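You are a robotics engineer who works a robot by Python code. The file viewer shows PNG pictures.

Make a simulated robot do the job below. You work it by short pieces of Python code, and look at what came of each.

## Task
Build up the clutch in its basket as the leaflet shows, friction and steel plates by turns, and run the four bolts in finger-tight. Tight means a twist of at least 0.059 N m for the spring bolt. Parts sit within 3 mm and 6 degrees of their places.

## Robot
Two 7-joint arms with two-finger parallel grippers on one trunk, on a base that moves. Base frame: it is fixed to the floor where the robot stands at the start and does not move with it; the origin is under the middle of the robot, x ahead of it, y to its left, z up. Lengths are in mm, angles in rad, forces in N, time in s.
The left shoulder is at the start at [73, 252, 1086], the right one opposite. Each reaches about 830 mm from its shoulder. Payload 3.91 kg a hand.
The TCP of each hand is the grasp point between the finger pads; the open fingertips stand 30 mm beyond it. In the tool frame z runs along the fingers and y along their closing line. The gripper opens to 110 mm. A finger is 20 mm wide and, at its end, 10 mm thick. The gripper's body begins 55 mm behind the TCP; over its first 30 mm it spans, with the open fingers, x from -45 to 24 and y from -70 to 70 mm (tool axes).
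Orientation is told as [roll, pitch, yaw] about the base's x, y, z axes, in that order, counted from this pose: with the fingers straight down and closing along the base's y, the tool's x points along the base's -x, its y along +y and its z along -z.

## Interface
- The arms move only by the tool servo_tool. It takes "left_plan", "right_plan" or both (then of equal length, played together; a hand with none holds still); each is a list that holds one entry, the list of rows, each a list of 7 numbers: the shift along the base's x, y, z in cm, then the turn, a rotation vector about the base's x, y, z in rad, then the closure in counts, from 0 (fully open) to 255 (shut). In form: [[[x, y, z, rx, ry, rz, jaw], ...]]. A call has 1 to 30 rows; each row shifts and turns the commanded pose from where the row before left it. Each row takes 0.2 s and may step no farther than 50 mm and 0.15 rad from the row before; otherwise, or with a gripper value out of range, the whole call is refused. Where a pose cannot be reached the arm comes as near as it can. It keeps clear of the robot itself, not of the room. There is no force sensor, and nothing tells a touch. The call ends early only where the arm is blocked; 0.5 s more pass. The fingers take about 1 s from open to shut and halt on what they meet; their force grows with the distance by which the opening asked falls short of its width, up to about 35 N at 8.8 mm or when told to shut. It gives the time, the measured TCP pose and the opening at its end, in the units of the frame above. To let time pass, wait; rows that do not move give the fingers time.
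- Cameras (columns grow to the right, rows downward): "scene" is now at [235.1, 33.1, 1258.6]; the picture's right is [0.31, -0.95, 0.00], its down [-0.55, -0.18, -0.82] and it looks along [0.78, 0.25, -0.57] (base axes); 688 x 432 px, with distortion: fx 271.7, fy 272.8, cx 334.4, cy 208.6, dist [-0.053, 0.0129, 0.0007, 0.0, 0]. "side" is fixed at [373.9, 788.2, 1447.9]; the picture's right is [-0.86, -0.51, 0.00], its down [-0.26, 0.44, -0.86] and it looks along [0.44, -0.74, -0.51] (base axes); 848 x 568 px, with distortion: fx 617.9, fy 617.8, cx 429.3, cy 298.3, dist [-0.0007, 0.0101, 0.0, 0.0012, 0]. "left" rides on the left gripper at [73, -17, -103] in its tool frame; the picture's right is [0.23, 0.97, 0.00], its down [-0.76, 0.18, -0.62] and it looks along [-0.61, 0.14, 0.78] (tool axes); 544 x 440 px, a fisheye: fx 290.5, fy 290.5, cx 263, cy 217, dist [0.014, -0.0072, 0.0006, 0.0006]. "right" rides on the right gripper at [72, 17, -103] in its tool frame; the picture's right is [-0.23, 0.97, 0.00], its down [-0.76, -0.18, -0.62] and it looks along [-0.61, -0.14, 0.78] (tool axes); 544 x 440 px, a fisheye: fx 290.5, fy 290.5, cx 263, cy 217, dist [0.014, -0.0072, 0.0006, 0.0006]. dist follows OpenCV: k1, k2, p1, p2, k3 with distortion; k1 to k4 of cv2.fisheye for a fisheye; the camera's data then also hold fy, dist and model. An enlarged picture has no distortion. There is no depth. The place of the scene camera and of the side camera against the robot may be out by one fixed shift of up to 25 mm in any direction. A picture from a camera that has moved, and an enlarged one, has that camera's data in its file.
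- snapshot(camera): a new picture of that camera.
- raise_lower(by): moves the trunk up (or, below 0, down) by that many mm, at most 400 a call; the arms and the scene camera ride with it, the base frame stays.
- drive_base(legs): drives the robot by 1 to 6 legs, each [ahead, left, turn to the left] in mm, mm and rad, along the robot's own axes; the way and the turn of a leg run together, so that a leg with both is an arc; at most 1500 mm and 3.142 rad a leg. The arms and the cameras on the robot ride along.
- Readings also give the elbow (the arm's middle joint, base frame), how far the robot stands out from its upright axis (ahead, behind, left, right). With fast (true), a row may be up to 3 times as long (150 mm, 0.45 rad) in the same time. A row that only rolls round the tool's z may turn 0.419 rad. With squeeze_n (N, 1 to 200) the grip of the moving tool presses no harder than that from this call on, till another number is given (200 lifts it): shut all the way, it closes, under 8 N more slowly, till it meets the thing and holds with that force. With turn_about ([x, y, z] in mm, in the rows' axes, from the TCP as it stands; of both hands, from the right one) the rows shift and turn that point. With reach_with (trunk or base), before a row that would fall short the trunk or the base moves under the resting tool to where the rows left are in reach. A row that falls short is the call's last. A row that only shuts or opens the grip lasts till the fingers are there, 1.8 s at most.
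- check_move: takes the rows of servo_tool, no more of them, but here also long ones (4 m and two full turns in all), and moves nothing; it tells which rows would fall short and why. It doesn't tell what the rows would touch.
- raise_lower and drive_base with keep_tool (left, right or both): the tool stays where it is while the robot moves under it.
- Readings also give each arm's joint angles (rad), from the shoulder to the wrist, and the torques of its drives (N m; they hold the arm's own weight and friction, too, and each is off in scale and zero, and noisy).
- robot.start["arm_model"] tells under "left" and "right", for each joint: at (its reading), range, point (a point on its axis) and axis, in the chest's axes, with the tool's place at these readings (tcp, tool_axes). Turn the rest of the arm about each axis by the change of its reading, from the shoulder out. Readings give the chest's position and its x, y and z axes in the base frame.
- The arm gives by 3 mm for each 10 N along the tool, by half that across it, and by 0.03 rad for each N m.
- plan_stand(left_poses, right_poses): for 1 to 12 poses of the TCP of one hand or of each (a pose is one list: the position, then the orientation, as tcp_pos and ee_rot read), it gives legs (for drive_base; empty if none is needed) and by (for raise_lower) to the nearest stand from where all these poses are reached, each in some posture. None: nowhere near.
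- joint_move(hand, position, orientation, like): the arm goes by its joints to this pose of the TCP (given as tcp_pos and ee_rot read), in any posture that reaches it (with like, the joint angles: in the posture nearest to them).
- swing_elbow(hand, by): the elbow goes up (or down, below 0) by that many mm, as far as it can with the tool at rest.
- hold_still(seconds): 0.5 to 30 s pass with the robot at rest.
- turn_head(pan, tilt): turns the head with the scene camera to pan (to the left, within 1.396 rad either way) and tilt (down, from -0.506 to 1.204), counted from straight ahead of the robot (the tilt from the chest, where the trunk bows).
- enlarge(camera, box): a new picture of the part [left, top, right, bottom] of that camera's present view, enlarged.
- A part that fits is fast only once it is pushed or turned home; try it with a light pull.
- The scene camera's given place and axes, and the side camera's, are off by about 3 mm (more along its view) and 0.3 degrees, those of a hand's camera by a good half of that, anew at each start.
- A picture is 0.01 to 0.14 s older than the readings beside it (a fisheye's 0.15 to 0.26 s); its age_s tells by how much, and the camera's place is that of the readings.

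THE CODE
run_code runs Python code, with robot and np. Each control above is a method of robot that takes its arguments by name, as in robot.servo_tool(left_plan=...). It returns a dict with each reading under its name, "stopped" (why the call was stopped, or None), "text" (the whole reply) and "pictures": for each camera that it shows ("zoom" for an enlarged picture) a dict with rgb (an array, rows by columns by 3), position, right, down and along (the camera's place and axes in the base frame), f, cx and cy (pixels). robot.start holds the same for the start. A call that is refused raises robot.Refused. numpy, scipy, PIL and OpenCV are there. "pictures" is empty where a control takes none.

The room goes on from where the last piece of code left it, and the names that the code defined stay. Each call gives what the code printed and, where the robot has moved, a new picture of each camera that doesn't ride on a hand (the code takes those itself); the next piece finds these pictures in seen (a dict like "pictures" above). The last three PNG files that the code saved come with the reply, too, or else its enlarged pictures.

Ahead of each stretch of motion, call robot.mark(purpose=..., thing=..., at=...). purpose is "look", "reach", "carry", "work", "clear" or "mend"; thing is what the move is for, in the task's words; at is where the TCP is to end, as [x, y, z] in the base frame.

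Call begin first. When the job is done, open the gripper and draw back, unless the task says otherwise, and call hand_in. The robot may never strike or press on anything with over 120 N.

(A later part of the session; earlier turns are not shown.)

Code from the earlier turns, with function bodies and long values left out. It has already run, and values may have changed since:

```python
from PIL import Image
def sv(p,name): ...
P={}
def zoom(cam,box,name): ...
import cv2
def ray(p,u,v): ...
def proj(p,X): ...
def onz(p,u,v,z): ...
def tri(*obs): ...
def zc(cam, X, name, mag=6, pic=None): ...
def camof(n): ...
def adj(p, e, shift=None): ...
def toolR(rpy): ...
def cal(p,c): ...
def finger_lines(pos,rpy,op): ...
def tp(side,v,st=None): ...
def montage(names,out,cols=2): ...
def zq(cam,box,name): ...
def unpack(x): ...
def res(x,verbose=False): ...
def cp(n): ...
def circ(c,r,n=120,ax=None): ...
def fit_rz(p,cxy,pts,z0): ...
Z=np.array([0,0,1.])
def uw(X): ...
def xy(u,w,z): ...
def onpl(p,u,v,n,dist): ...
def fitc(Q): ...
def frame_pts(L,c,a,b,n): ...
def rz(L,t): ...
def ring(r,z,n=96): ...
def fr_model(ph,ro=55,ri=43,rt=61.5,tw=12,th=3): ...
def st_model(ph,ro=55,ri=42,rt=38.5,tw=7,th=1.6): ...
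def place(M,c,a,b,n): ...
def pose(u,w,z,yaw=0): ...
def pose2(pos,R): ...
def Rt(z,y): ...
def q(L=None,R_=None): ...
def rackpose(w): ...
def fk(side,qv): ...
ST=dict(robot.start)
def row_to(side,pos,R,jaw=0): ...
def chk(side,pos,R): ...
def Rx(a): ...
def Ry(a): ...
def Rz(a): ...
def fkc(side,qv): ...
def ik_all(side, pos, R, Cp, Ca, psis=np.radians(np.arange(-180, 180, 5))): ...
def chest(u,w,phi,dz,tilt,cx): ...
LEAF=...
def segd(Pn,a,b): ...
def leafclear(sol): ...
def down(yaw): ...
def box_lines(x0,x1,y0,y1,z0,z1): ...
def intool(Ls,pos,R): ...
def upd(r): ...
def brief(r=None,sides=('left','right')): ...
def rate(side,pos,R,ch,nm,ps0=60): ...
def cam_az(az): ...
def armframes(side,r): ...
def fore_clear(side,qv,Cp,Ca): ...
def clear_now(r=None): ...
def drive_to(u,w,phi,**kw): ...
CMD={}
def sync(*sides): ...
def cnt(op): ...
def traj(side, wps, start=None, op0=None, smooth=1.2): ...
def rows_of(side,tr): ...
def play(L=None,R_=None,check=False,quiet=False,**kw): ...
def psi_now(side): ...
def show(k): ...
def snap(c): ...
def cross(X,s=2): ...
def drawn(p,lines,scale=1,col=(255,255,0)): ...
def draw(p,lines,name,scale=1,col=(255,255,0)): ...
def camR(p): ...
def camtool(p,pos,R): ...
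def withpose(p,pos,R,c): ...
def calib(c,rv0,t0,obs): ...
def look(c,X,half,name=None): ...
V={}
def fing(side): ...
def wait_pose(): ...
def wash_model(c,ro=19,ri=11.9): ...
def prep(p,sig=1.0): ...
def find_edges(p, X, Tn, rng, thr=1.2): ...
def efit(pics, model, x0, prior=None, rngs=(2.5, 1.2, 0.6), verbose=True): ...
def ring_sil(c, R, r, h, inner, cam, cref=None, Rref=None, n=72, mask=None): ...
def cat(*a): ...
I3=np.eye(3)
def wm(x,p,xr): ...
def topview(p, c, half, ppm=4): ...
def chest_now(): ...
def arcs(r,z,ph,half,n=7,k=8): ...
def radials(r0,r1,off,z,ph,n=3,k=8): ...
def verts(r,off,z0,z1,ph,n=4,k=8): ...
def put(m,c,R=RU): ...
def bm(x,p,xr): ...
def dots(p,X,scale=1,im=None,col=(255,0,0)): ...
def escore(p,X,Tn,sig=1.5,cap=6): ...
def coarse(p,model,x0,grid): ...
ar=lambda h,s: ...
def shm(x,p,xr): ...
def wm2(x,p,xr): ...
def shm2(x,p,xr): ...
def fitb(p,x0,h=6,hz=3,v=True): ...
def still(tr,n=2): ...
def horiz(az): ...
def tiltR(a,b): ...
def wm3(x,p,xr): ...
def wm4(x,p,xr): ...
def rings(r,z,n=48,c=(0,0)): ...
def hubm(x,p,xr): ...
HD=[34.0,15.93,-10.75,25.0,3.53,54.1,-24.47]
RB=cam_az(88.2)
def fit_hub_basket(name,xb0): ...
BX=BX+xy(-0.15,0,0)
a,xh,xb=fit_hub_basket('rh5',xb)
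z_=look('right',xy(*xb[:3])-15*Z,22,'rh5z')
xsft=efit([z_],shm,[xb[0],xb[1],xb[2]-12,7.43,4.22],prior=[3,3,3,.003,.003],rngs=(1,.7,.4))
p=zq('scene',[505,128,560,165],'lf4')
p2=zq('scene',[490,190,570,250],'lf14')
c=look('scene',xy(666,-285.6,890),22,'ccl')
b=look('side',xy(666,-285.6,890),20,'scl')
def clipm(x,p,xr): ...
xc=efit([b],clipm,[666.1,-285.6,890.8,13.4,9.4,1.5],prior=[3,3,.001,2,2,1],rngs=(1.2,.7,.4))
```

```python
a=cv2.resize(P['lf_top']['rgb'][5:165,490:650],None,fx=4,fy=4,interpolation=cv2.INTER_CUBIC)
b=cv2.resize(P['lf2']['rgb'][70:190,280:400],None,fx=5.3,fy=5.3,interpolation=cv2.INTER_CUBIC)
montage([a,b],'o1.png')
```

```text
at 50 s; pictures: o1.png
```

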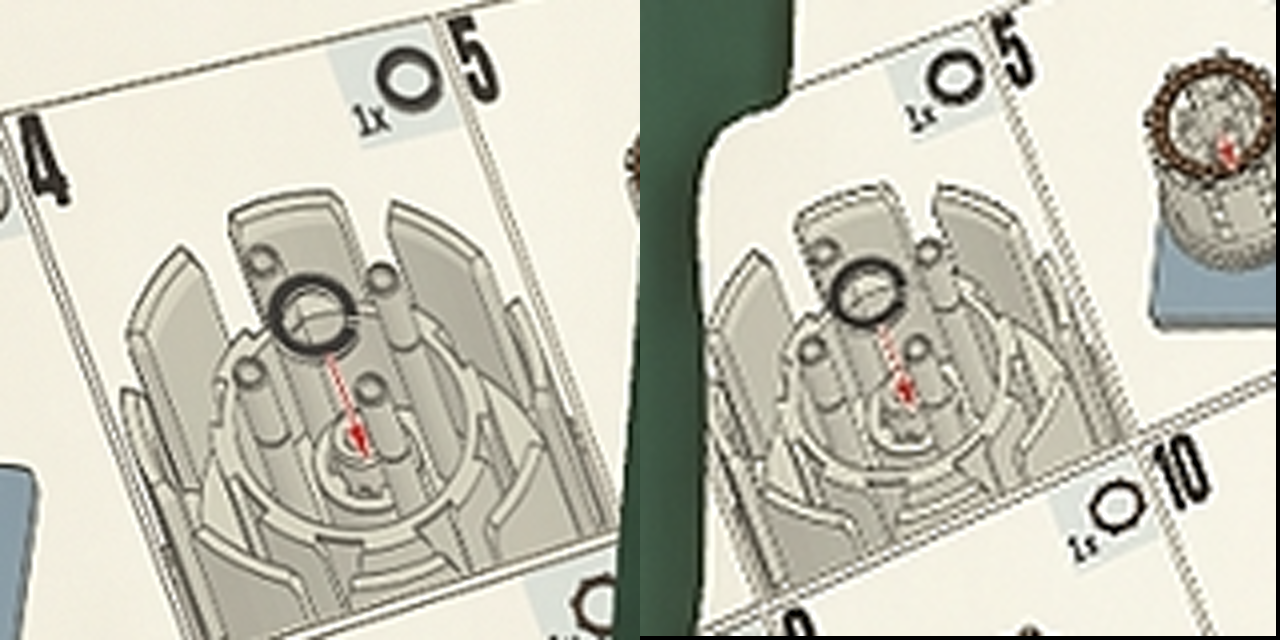

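```python
def pathclear(tr,psi=72):
    ch=chest_now(); out=[]
    for p,R,o in tr[::2]:
        so=[x for x in ik_all('right',p,R,*ch,psis=[np.radians(psi)]) if x[1][5]>0]
        hand=min(segd(LEAF,p+R@np.array(a),p+R@np.array(b))-rr for a,b,rr in[([0,-50,-70],[0,50,-70],30),([0,0,-100],[0,0,-190],50),([85,17,-115],[85,17,-115.1],25),([-35,0,-70],[-35,0,-100],25)])
        out.append((round(fore_clear('right',so[0][1],*ch)) if so else None,round(hand)))
    return out
CL=xy(666.9,-284.8,0); RC=cam_az(103.6)
robot.mark(purpose='clear',thing='hub',at=[float(v) for v in BX+Z*1025])
t0=[(BX+Z*974,RB,85.5),(BX+Z*974,RB,85.5)]
tr=t0+still(traj('right',[(BX+Z*1000,RB,85.5,18),(BX+xy(-5,10,1032),None,None,30),(xy(720,-330,1015),cam_az(98),50),(CL+Z*965,RC,38,30),(CL+Z*935,RC,36,16)],start=t0[-1][:2],op0=85.5))
print(pathclear(tr))
r=play(R_=tr[:6],quiet=True)
robot.mark(purpose='reach',thing='split ring',at=[float(v) for v in CL+Z*919])
r=play(R_=tr[6:])
a=look('right',CL+Z*892,24,'rc1')
x1=coarse(a,clipm,[666.9,-284.8,890.5,13.41,8.89,1.42],{0:ar(3,.6),1:ar(3,.6),2:ar(2,1)})
xc=efit([a],clipm,x1,prior=[3,3,3,.002,.002,.002],rngs=(1,.6,.4)); print(xc)
c=look('scene',xy(847,-480,965),70,'cb6')
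montage([dots(a,clipm(xc,a,xc)[0]),c['rgb']],'o1.png')
```

```text
[(15, 59), (19, 60), (47, 63), (47, 53), (44, 79), (49, 114), (49, 144), (39, 152), (36, 152)]
right t 54.5 uw [ 665.99 -284.95  933.8 ] err [-0.91 -0.15 -1.2 ] rot err(deg) [ 0.11  0.26 -0.01] open 36.3 psi 64 q [1.941, 0.579, -2.183, 1.859, -1.559, 1.035, -0.353] leaf 52
   fit right pts 144 found 143 inl 130 med 0.06
[ 667.58 -286.04  890.59   13.41    8.89    1.42]
at 55 s; pictures: scene, side, o1.png
```

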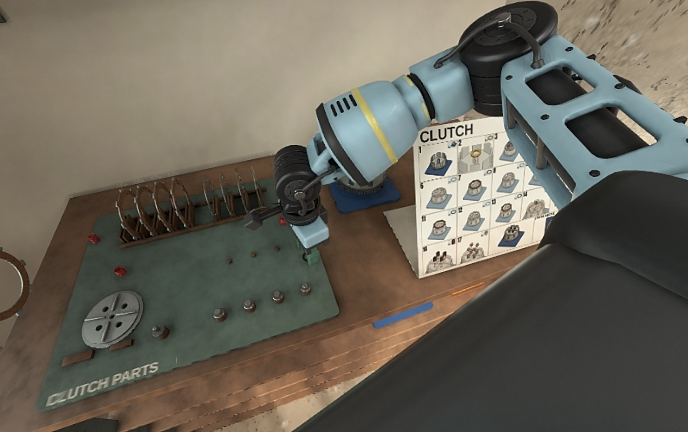

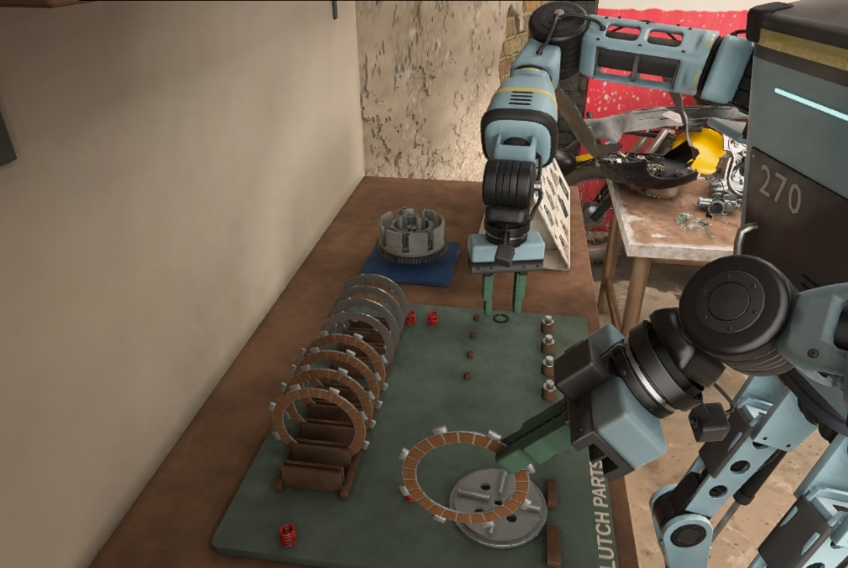

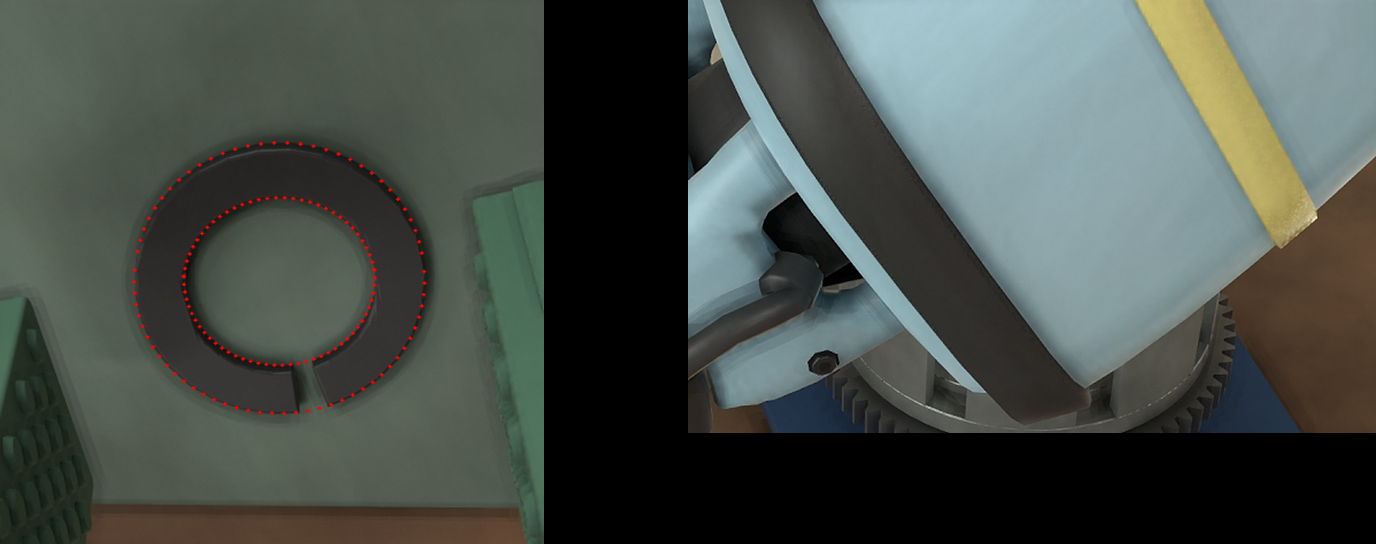

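```python
g=xy(667.6,-286.0,917.9)
robot.mark(purpose='reach',thing='split ring',at=[float(v) for v in g])
tr=traj('right',[(g+5*Z,RC,33,10),(g,RC,32,4)]); tr+=[(g,RC,32),(g,RC,0)]
r=play(R_=still(tr,1),squeeze_n=22)
a=look('right',g-28*Z,22,'rc2')
def clipt(x,p,xr):
    c=xy(*x[:3]); R=tiltR(x[3],x[4]); cr=xy(*xr[:3]); Rr=tiltR(xr[3],xr[4])
    return cat(ring_sil(c,R,13.41,1.42,False,p['position'],cr,Rr),ring_sil(c,R,8.89,1.42,True,p['position'],cr,Rr))
xc=efit([a],clipt,[667.6,-286,889.5,0,0],prior=[3,3,3,20,20],rngs=(1.2,.6,.4)); print(xc,xc[:3]-uw(g))
Image.fromarray(dots(a,clipt(xc,a,xc)[0])).save('o1.png')
```

```text
right t 56.3 uw [ 668.32 -287.96  920.9 ] err [ 0.72 -1.96  3.  ] rot err(deg) [-0.01  0.06  0.05] open 25.9 psi 63 q [1.915, 0.574, -2.196, 1.847, -1.593, 1.016, -0.344] leaf 45
   fit right pts 144 found 141 inl 107 med 0.13
[ 667.15 -285.4   888.08   -1.19    4.47] [ -0.45   0.6  -29.82]
at 56 s; pictures: scene, side, o1.png
```

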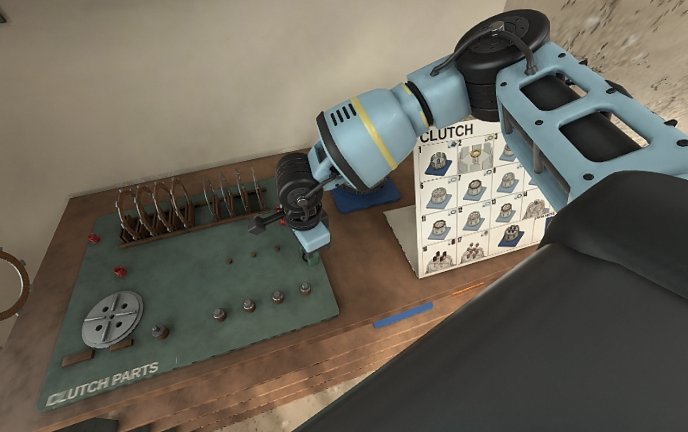

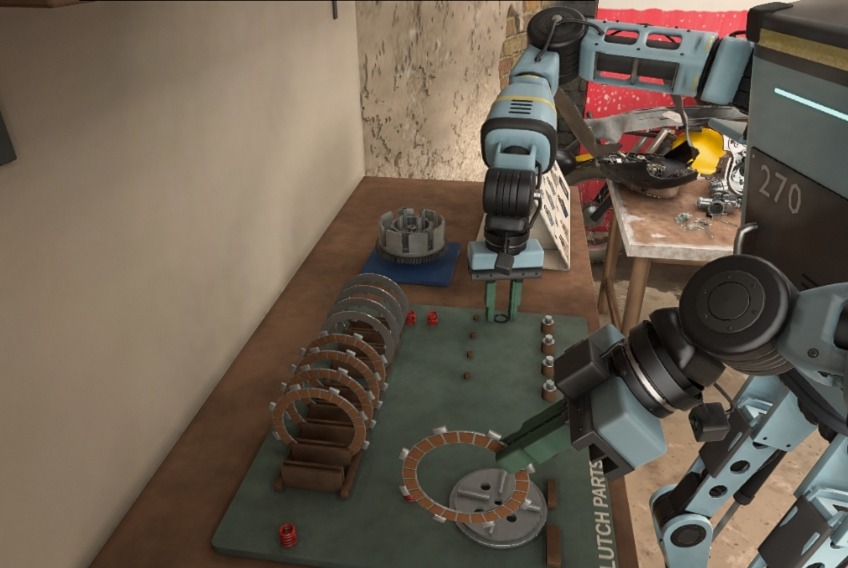

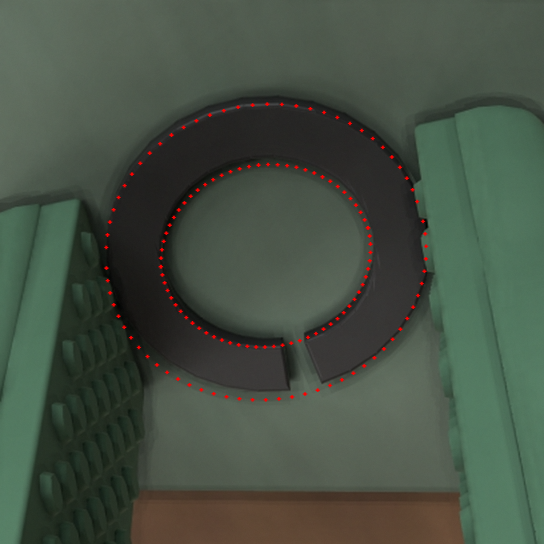

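```python
BX=xy(849.1,-481.3,0); RB=cam_az(88.2)
robot.mark(purpose='carry',thing='split ring',at=[float(v) for v in BX+Z*981])
tr=still(traj('right',[(g+12*Z,RC,0,10),(g+xy(15,-8,75),None,0,32),(xy(770,-385,1035),cam_az(94),0,40),(BX+xy(-4,4,1034),RB,0,34),(BX+Z*1022,RB,0,12),(BX+Z*993,RB,0,12)]))
r=play(R_=tr)
def fit_hub(a,x0,h=1.8):
    x1=coarse(a,hubm2,[*x0[:4],0,0],{0:ar(h,.6),1:ar(h,.6),2:ar(2,1)})
    return efit([a],hubm2,x1,prior=[3,3,3,3,.3,.3],rngs=(1,.6,.4))
def hubm2(x,p,xr):
    u,w,z,ph,a,b=x[:6]; d=HD; ph=np.radians(ph)
    m=[rings(d[0],0,72)]+[rings(d[4],d[3],20,(25*np.cos(ph+k*np.pi/2),25*np.sin(ph+k*np.pi/2))) for k in range(4)]
    return put(cat(*m),xy(u,w,z),tiltR(a,b))
a=look('right',BX+Z*970,45,'rc3'); xh=fit_hub(a,[849.1,-480.2,960.2,43.1]); print('hub',xh)
z_=look('right',BX+Z*962,20,'rc3z'); b=look('side',xy(847,-479,962),25,'sc3')
tcp=uw(CMD['right'][0])
x1=coarse(z_,clipt,[tcp[0],tcp[1]+1,tcp[2]-28.5,0,0],{0:ar(1,.33),1:ar(1.5,.3),2:ar(1,1),3:ar(6,3)})
xc=efit([z_],clipt,x1,prior=[3,3,3,20,20],rngs=(.6,.4)); print(xc,xc[:3]-tcp)
montage([dots(z_,clipt(xc,z_,xc)[0]),b['rgb']],'o1.png')
```

```text
right t 59.8 uw [ 849.56 -482.42  993.6 ] err [ 0.46 -1.12  0.6 ] rot err(deg) [-0.05  0.23  0.21] open 25.9 psi 66 q [1.95, 0.792, -2.115, 1.192, -1.286, 1.244, -0.998] leaf 36
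   fit right pts 152 found 116 inl 102 med 0.03
hub [ 849.5  -480.3   959.93   42.8     0.06   -0.22]
   fit right pts 144 found 141 inl 122 med 0.04
[ 849.07 -480.03  963.09    0.08    0.54] [ -0.03   1.27 -29.91]
at 60 s; pictures: scene, side, o1.png
```

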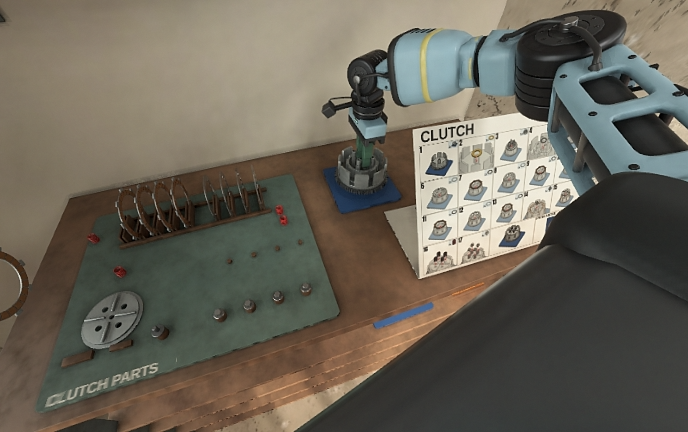

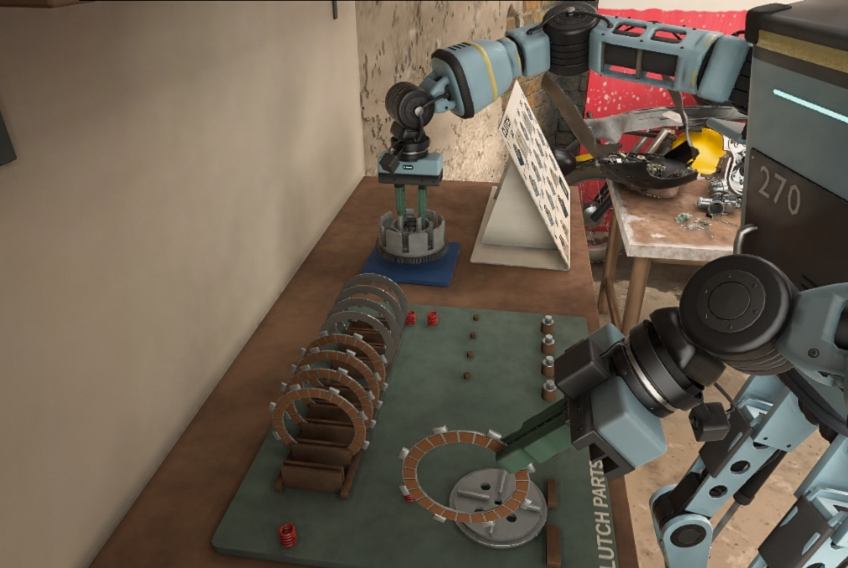

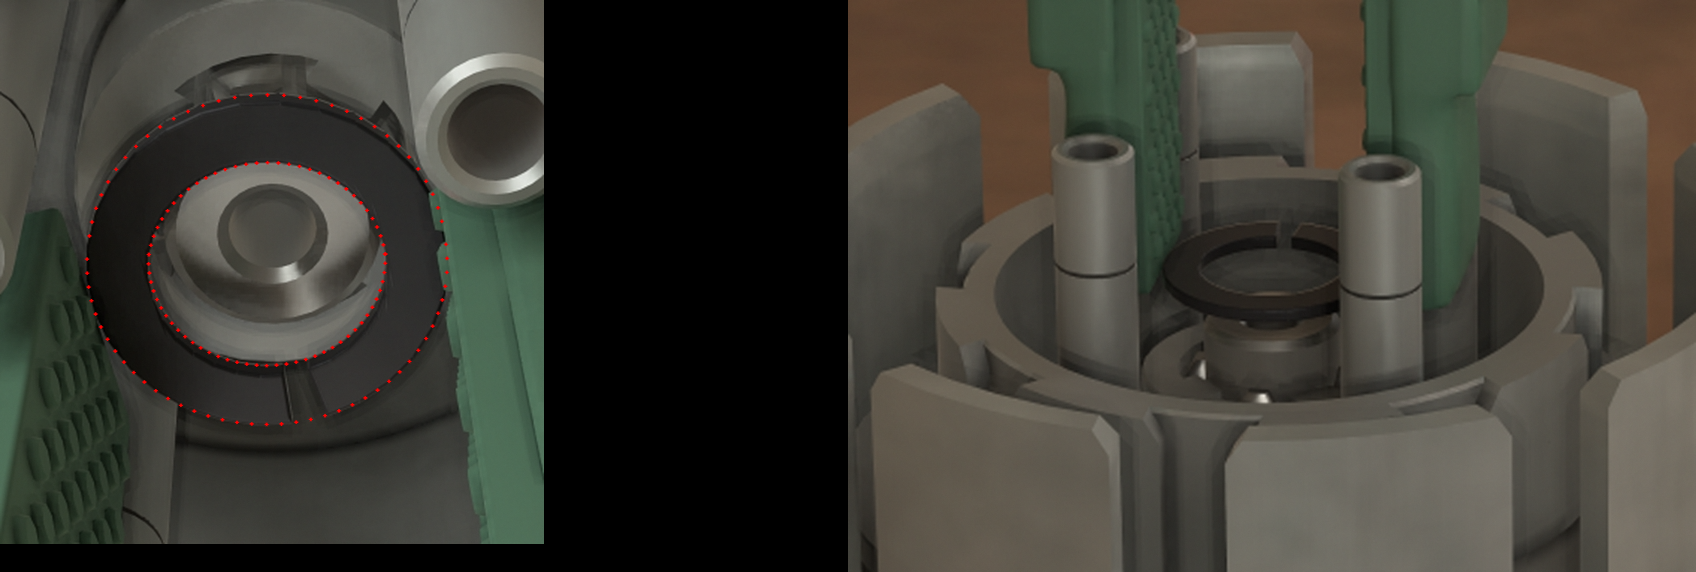

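```python
def holem(x,p,xr): return ring_sil(xy(*x[:3]),I3,x[3],0,False,p['position'])
xs_=efit([z_],holem,[849.5,-480.3,956.9,4.22],prior=[3,3,.001,.5],rngs=(.7,.4)); print('shaft',xs_)
BX=BX+xy(0.45,-0.65,0)
r=play(R_=still(traj('right',[(BX+Z*988,RB,0,3)])))
z_=look('right',BX+Z*957,20,'rc4z'); tcp=uw(CMD['right'][0])
xs_=efit([z_],holem,[849.5,-480.3,956.9,4.22],prior=[3,3,.001,.5],rngs=(.7,.4)); print('shaft',xs_)
xc=efit([z_],clipt,[tcp[0],tcp[1]+1.27,tcp[2]-29.9,0,0],prior=[3,3,3,20,20],rngs=(.6,.4)); print(xc,xc[:3]-tcp)
b=look('side',xy(847,-479,962),25,'sc4')
montage([z_['rgb'],b['rgb']],'o1.png')
```

```text
fit right pts 72 found 72 inl 70 med 0.01
shaft [ 849.45 -480.23  956.9     4.26]
right t 60.9 uw [ 849.34 -481.9   988.1 ] err [-0.21  0.05  0.1 ] rot err(deg) [-0.05  0.23  0.21] open 25.9 psi 66 q [1.937, 0.789, -2.115, 1.185, -1.286, 1.236, -1.002] leaf 32
   fit right pts 72 found 72 inl 72 med 0.01
shaft [ 849.49 -481.04  956.9     4.27]
   fit right pts 144 found 139 inl 125 med 0.05
[ 849.54 -480.7   957.98   -0.04    0.9 ] [ -0.01   1.25 -30.02]
at 61 s; pictures: scene, side, o1.png
```

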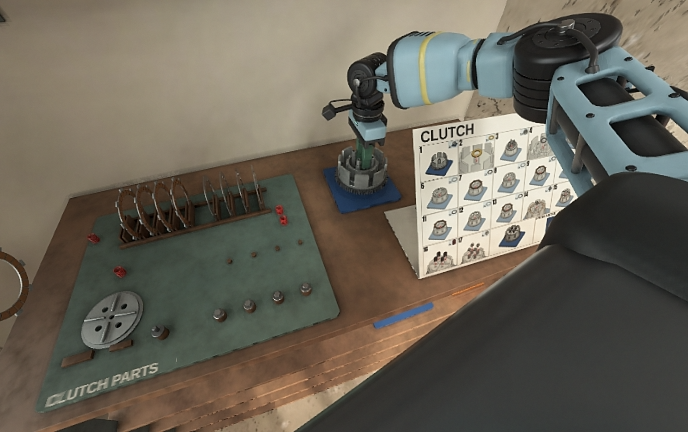

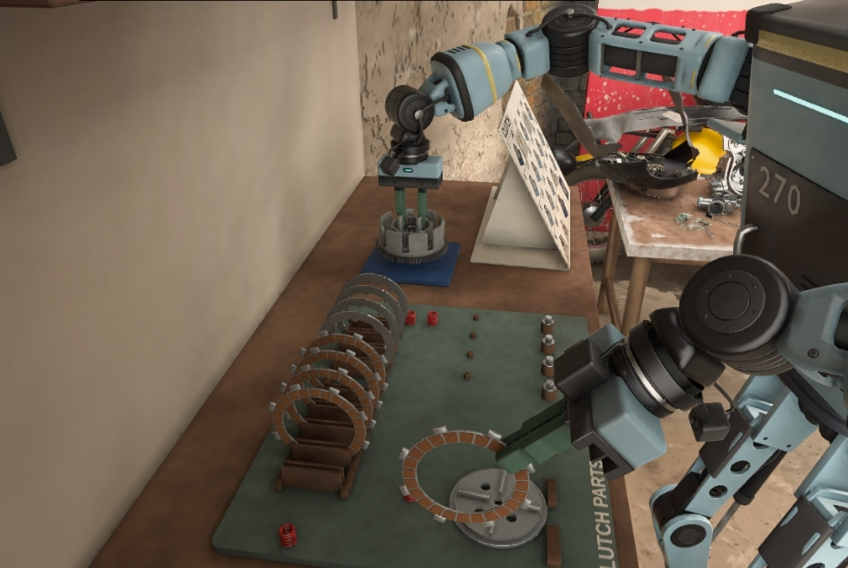

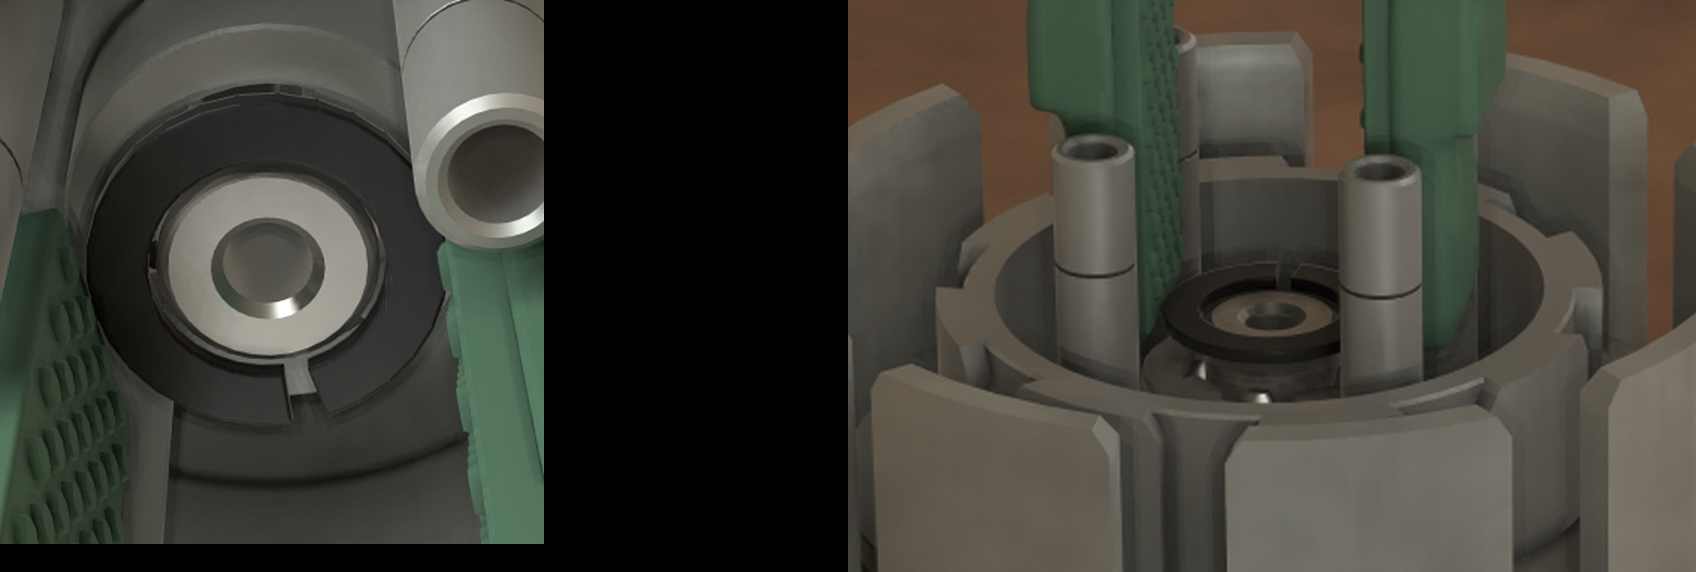

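```python
BX=BX+xy(0,-0.45,0)
r=play(R_=still(traj('right',[(BX+Z*986,RB,0,1.5),(BX+Z*978.5,RB,0,2.5)])))
z_=look('right',BX+Z*953,20,'rc5z'); tcp=uw(CMD['right'][0])
xs_=efit([z_],shm,[849.5,-481,956.9,7.43,4.22],prior=[3,3,3,.003,.003],rngs=(1,.7,.4)); print('shaft',xs_)
x1=coarse(z_,clipt,[tcp[0],tcp[1]+1.27,tcp[2]-29.9,0,0],{0:ar(.6,.3),1:ar(1.5,.3),2:np.arange(-1,9,1),3:ar(6,3)})
xc=efit([z_],clipt,x1,prior=[3,3,3,20,20],rngs=(.6,.4)); print(xc,xc[:3]-tcp)
b=look('side',xy(847,-479,962),25,'sc5')
montage([z_['rgb'],b['rgb']],'o1.png')
```

```text
right t 62.6 uw [ 850.37 -484.15  981.  ] err [ 0.82 -1.75  2.5 ] rot err(deg) [0.06 0.11 0.21] open 25.9 psi 66 q [1.923, 0.787, -2.114, 1.18, -1.29, 1.222, -1.005] leaf 28
   fit right pts 144 found 143 inl 143 med 0.01
shaft [ 849.72 -480.5   955.11    7.43    4.22]
   fit right pts 144 found 132 inl 93 med 0.12
[ 849.54 -480.96  951.89   -7.53    1.08] [ -0.01   1.44 -26.61]
at 63 s; pictures: scene, side, o1.png
```

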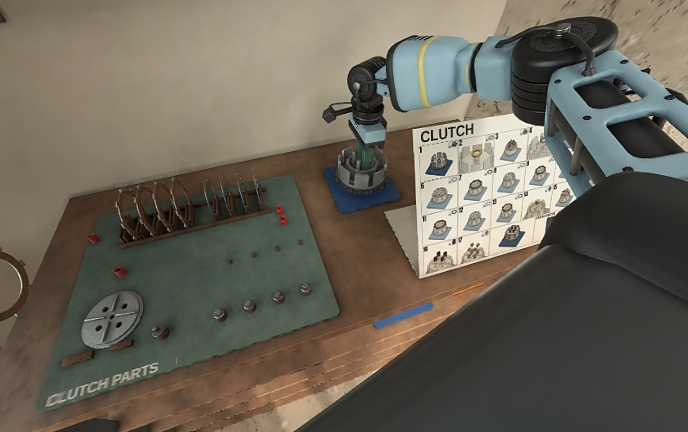

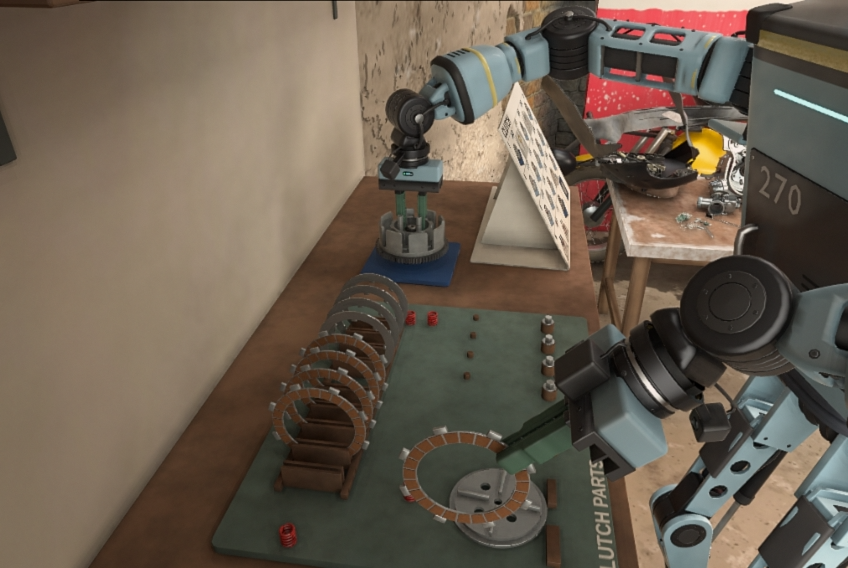

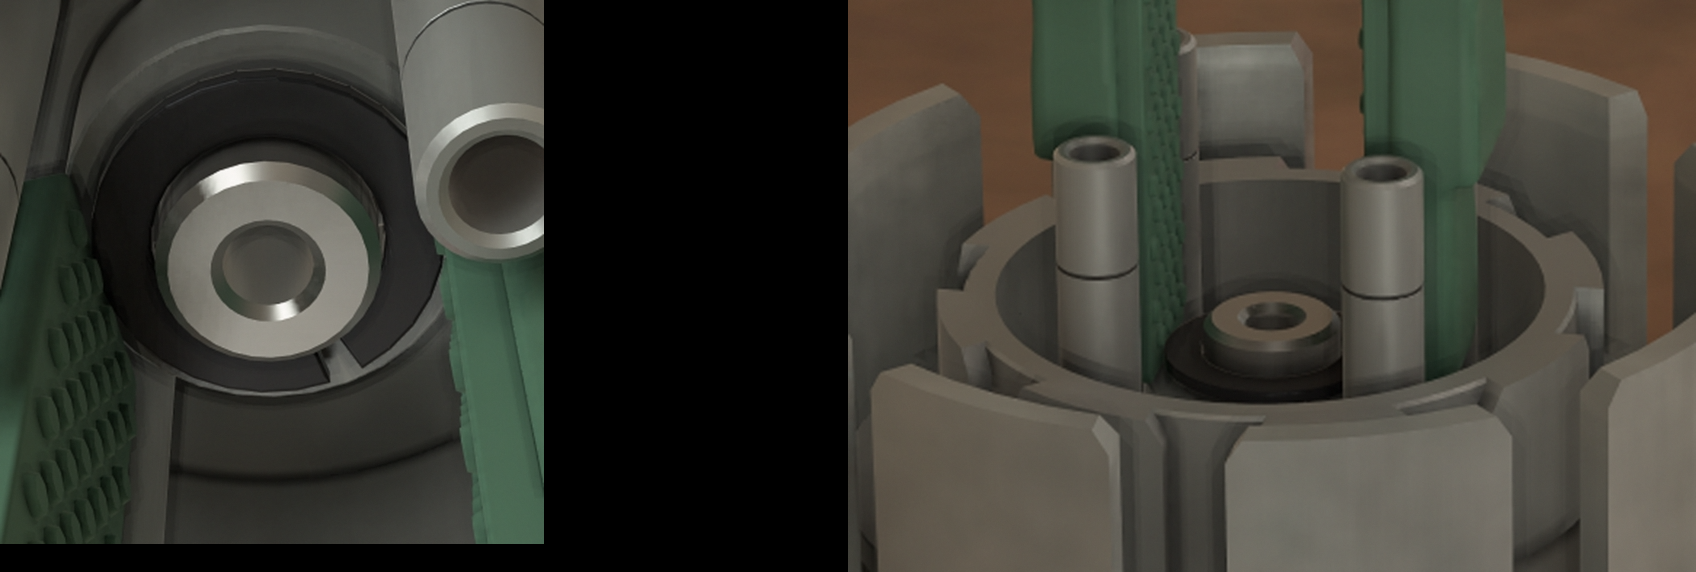

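```python
a=look('right',BX+Z*965,45,'rc6'); xh=fit_hub(a,[849.5,-480.8,958.5,42.8]); print('hub',xh)
for k,uv,c in [('rc4z',(302,392),(849.54,-480.7,958)),('rc5z',(338,362),(849.54,-480.96,951.9))]:
    d=uw(onz(V[k],*uv,c[2]))-np.array(c); print(k,np.degrees(np.arctan2(d[1],d[0])))
b=V['sc5']; xs2=efit([b],shm,[847.2,-479.5,957,7.43,4.22],prior=[3,.001,3,.003,.003],rngs=(1,.6,.4)); print('side shaft',xs2)
x1=coarse(b,clipt,[xs2[0],-479.5,953,0,0],{0:ar(.6,.3),2:ar(3,.3),3:ar(6,2)}); xc2=efit([b],clipt,x1,prior=[1,.1,3,5,5],rngs=(.6,.4)); print('side clip',xc2)
xh2=efit([b],hubm2,[847.2,-479.5,960.5,43,0,0],prior=[3,.001,3,3,.1,.1],rngs=(1.5,.8,.4)); print('side hub',xh2)
Image.fromarray(dots(b,clipt(xc2,b,xc2)[0])).save('o1.png')
```

```text
fit right pts 152 found 111 inl 97 med 0.02
hub [ 849.58 -480.98  957.45   43.12   -0.01   -0.09]
rc4z -90.26467367569973
rc5z -74.30245088824668
   fit side pts 144 found 144 inl 141 med 0.02
side shaft [ 847.24 -479.5   957.8     7.43    4.22]
   fit side pts 144 found 111 inl 92 med 0.09
side clip [ 847.17 -479.5   953.48    0.1    -0.34]
   fit side pts 152 found 103 inl 88 med 0.07
side hub [ 847.35 -479.5   961.45   43.63    0.22    0.  ]
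at 63 s; pictures: o1.png
```

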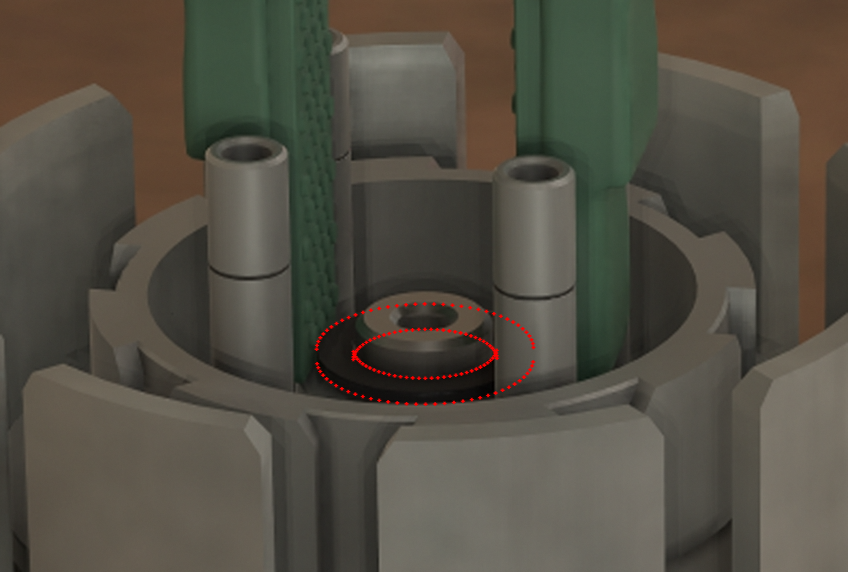

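```python
def side_clip():
    b=look('side',xy(847,-479,962),25)
    xs2=efit([b],shm,[847.2,-479.5,957.5,7.43,4.22],prior=[3,.001,3,.003,.003],rngs=(1,.6,.4),verbose=False)
    x1=coarse(b,clipt,[xs2[0],-479.5,954,0,0],{0:ar(.6,.3),2:ar(4,.3),3:ar(6,2)}); xc2=efit([b],clipt,x1,prior=[1,.1,3,5,5],rngs=(.6,.4)); print('shaft',xs2[:3],'clip',xc2,'below top %.2f'%(xs2[2]-xc2[2])); return b
robot.mark(purpose='work',thing='split ring',at=[float(v) for v in BX+Z*983.5])
r=play(R_=still(traj('right',[(BX+Z*983.5,RB,0,2.5)])))
b=side_clip(); z_=look('right',BX+Z*953,20,'rc7z')
montage([z_['rgb'],b['rgb']],'o1.png')
```

```text
right t 64.4 uw [ 849.35 -483.2   982.4 ] err [-0.2 -0.8 -1.1] rot err(deg) [0.06 0.11 0.21] open 17.0 psi 66 q [1.927, 0.789, -2.11, 1.183, -1.29, 1.227, -1.004] leaf 30
   fit side pts 144 found 103 inl 74 med 0.10
shaft [ 847.24 -479.5   957.8 ] clip [ 847.38 -479.5   954.09   -3.85   -2.14] below top 3.71
at 64 s; pictures: scene, side, o1.png
```

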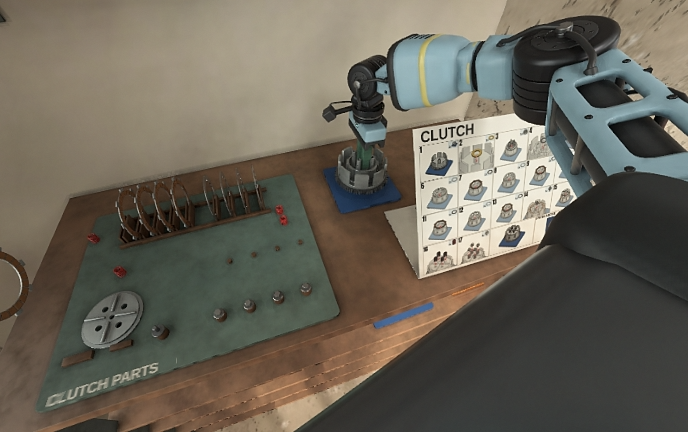

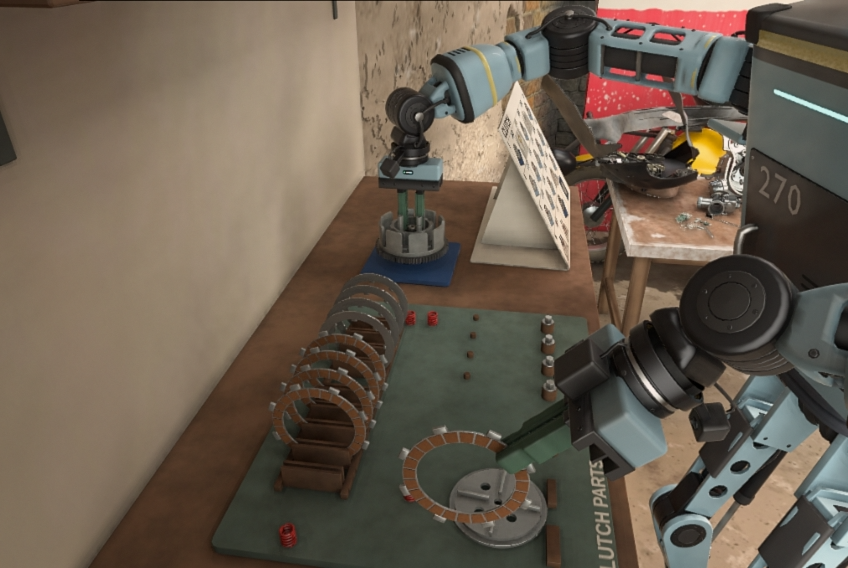

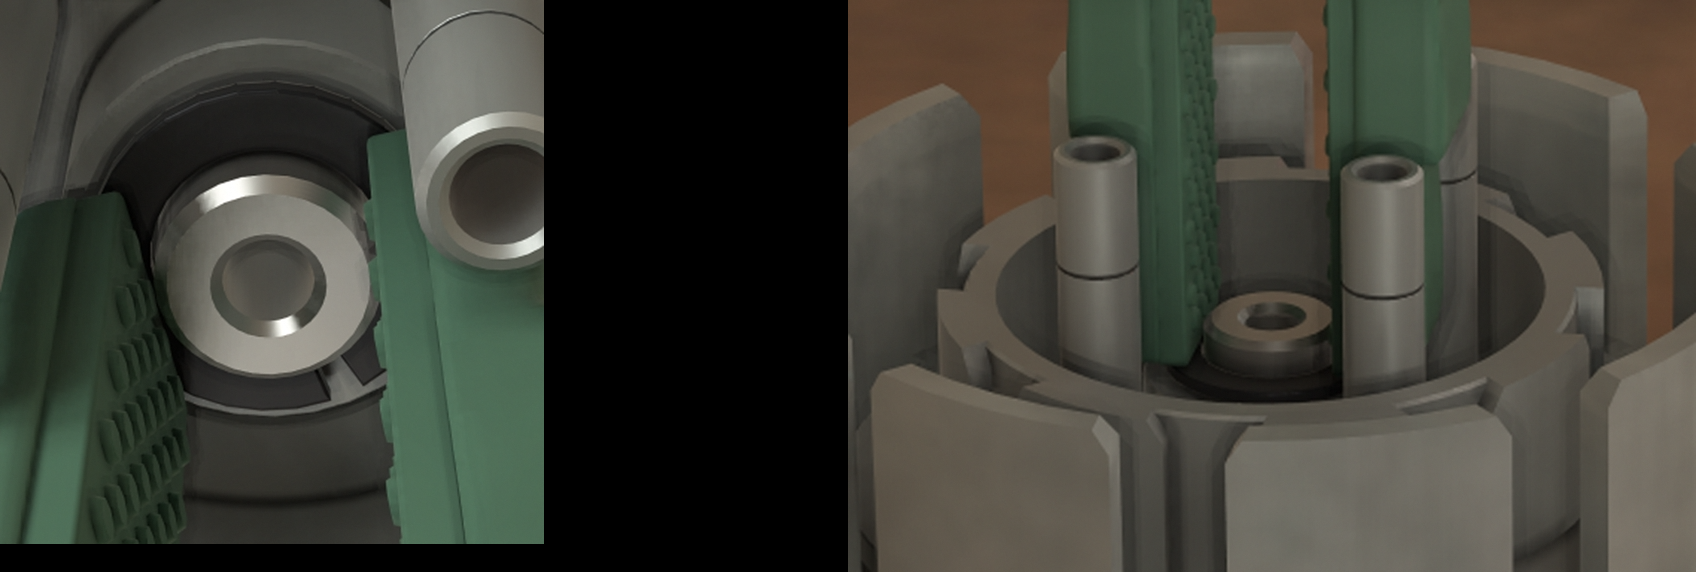

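```python
robot.mark(purpose='work',thing='split ring',at=[float(v) for v in BX+Z*981])
PX=BX+xy(0,1.0,0)
t0=[(BX+Z*983.5,RB,20.8)]
r=play(R_=t0+still(traj('right',[(PX+Z*975,RB,20.8,3)],op0=20.8)))
b=look('side',xy(847,-479,962),25,'sc8'); z_=look('right',BX+Z*950,20,'rc8z')
montage([z_['rgb'],b['rgb']],'o1.png')
```

```text
right t 66.2 uw [ 850.25 -482.59  981.5 ] err [ 0.7  -1.19  6.5 ] rot err(deg) [-0.11  0.06  0.27] open 25.7 psi 66 q [1.918, 0.785, -2.108, 1.175, -1.293, 1.223, -1.005] leaf 26
at 66 s; pictures: scene, side, o1.png
```

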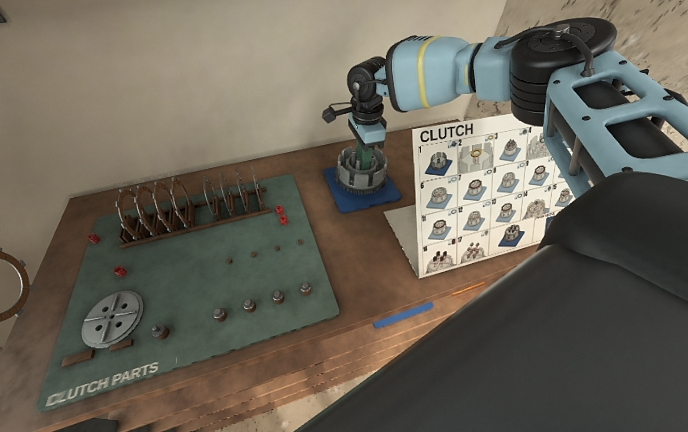

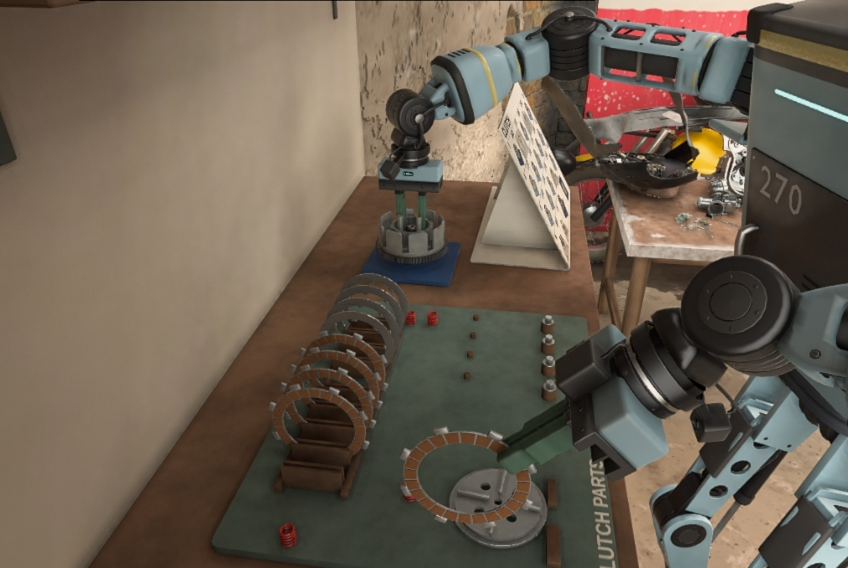

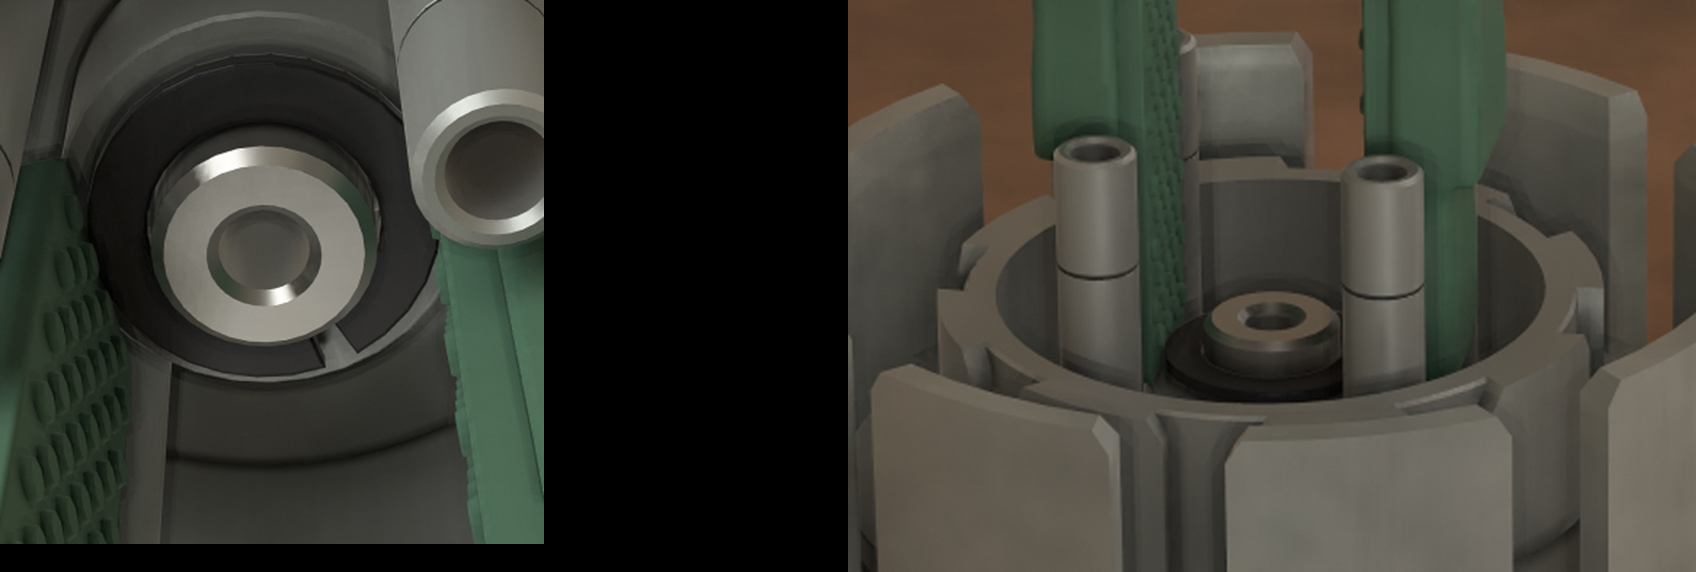

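```python
PX=BX+xy(-0.2,1.0,0)
robot.mark(purpose='work',thing='split ring',at=[float(v) for v in PX+Z*981])
tr=[(PX+Z*979,RB,31),(PX+Z*984,RB,31),(PX+Z*987,RB,31),(PX+Z*987,RB,31),(PX+Z*987,RB,20)]
r=play(R_=still(tr,1))
if abs(ST['right_opening']-20)<1.2:
    r=play(R_=still(traj('right',[(PX+Z*975.5,RB,20,3.5)])))
b=look('side',xy(847,-479,962),25,'sc9'); z_=look('right',BX+Z*950,20,'rc9z')
montage([z_['rgb'],b['rgb']],'o1.png')
```

```text
right t 67.5 uw [ 849.12 -481.91  987.8 ] err [-0.23 -0.51  0.8 ] rot err(deg) [ 0.29 -0.01  0.38] open 20.0 psi 66 q [1.932, 0.796, -2.103, 1.19, -1.293, 1.232, -1.0] leaf 31
right t 69.0 uw [ 849.41 -483.33  983.2 ] err [ 0.06 -1.93  7.7 ] rot err(deg) [ 0.28 -0.12  0.21] open 20.0 psi 66 q [1.918, 0.791, -2.1, 1.178, -1.293, 1.225, -1.005] leaf 29
at 69 s; pictures: scene, side, o1.png
```

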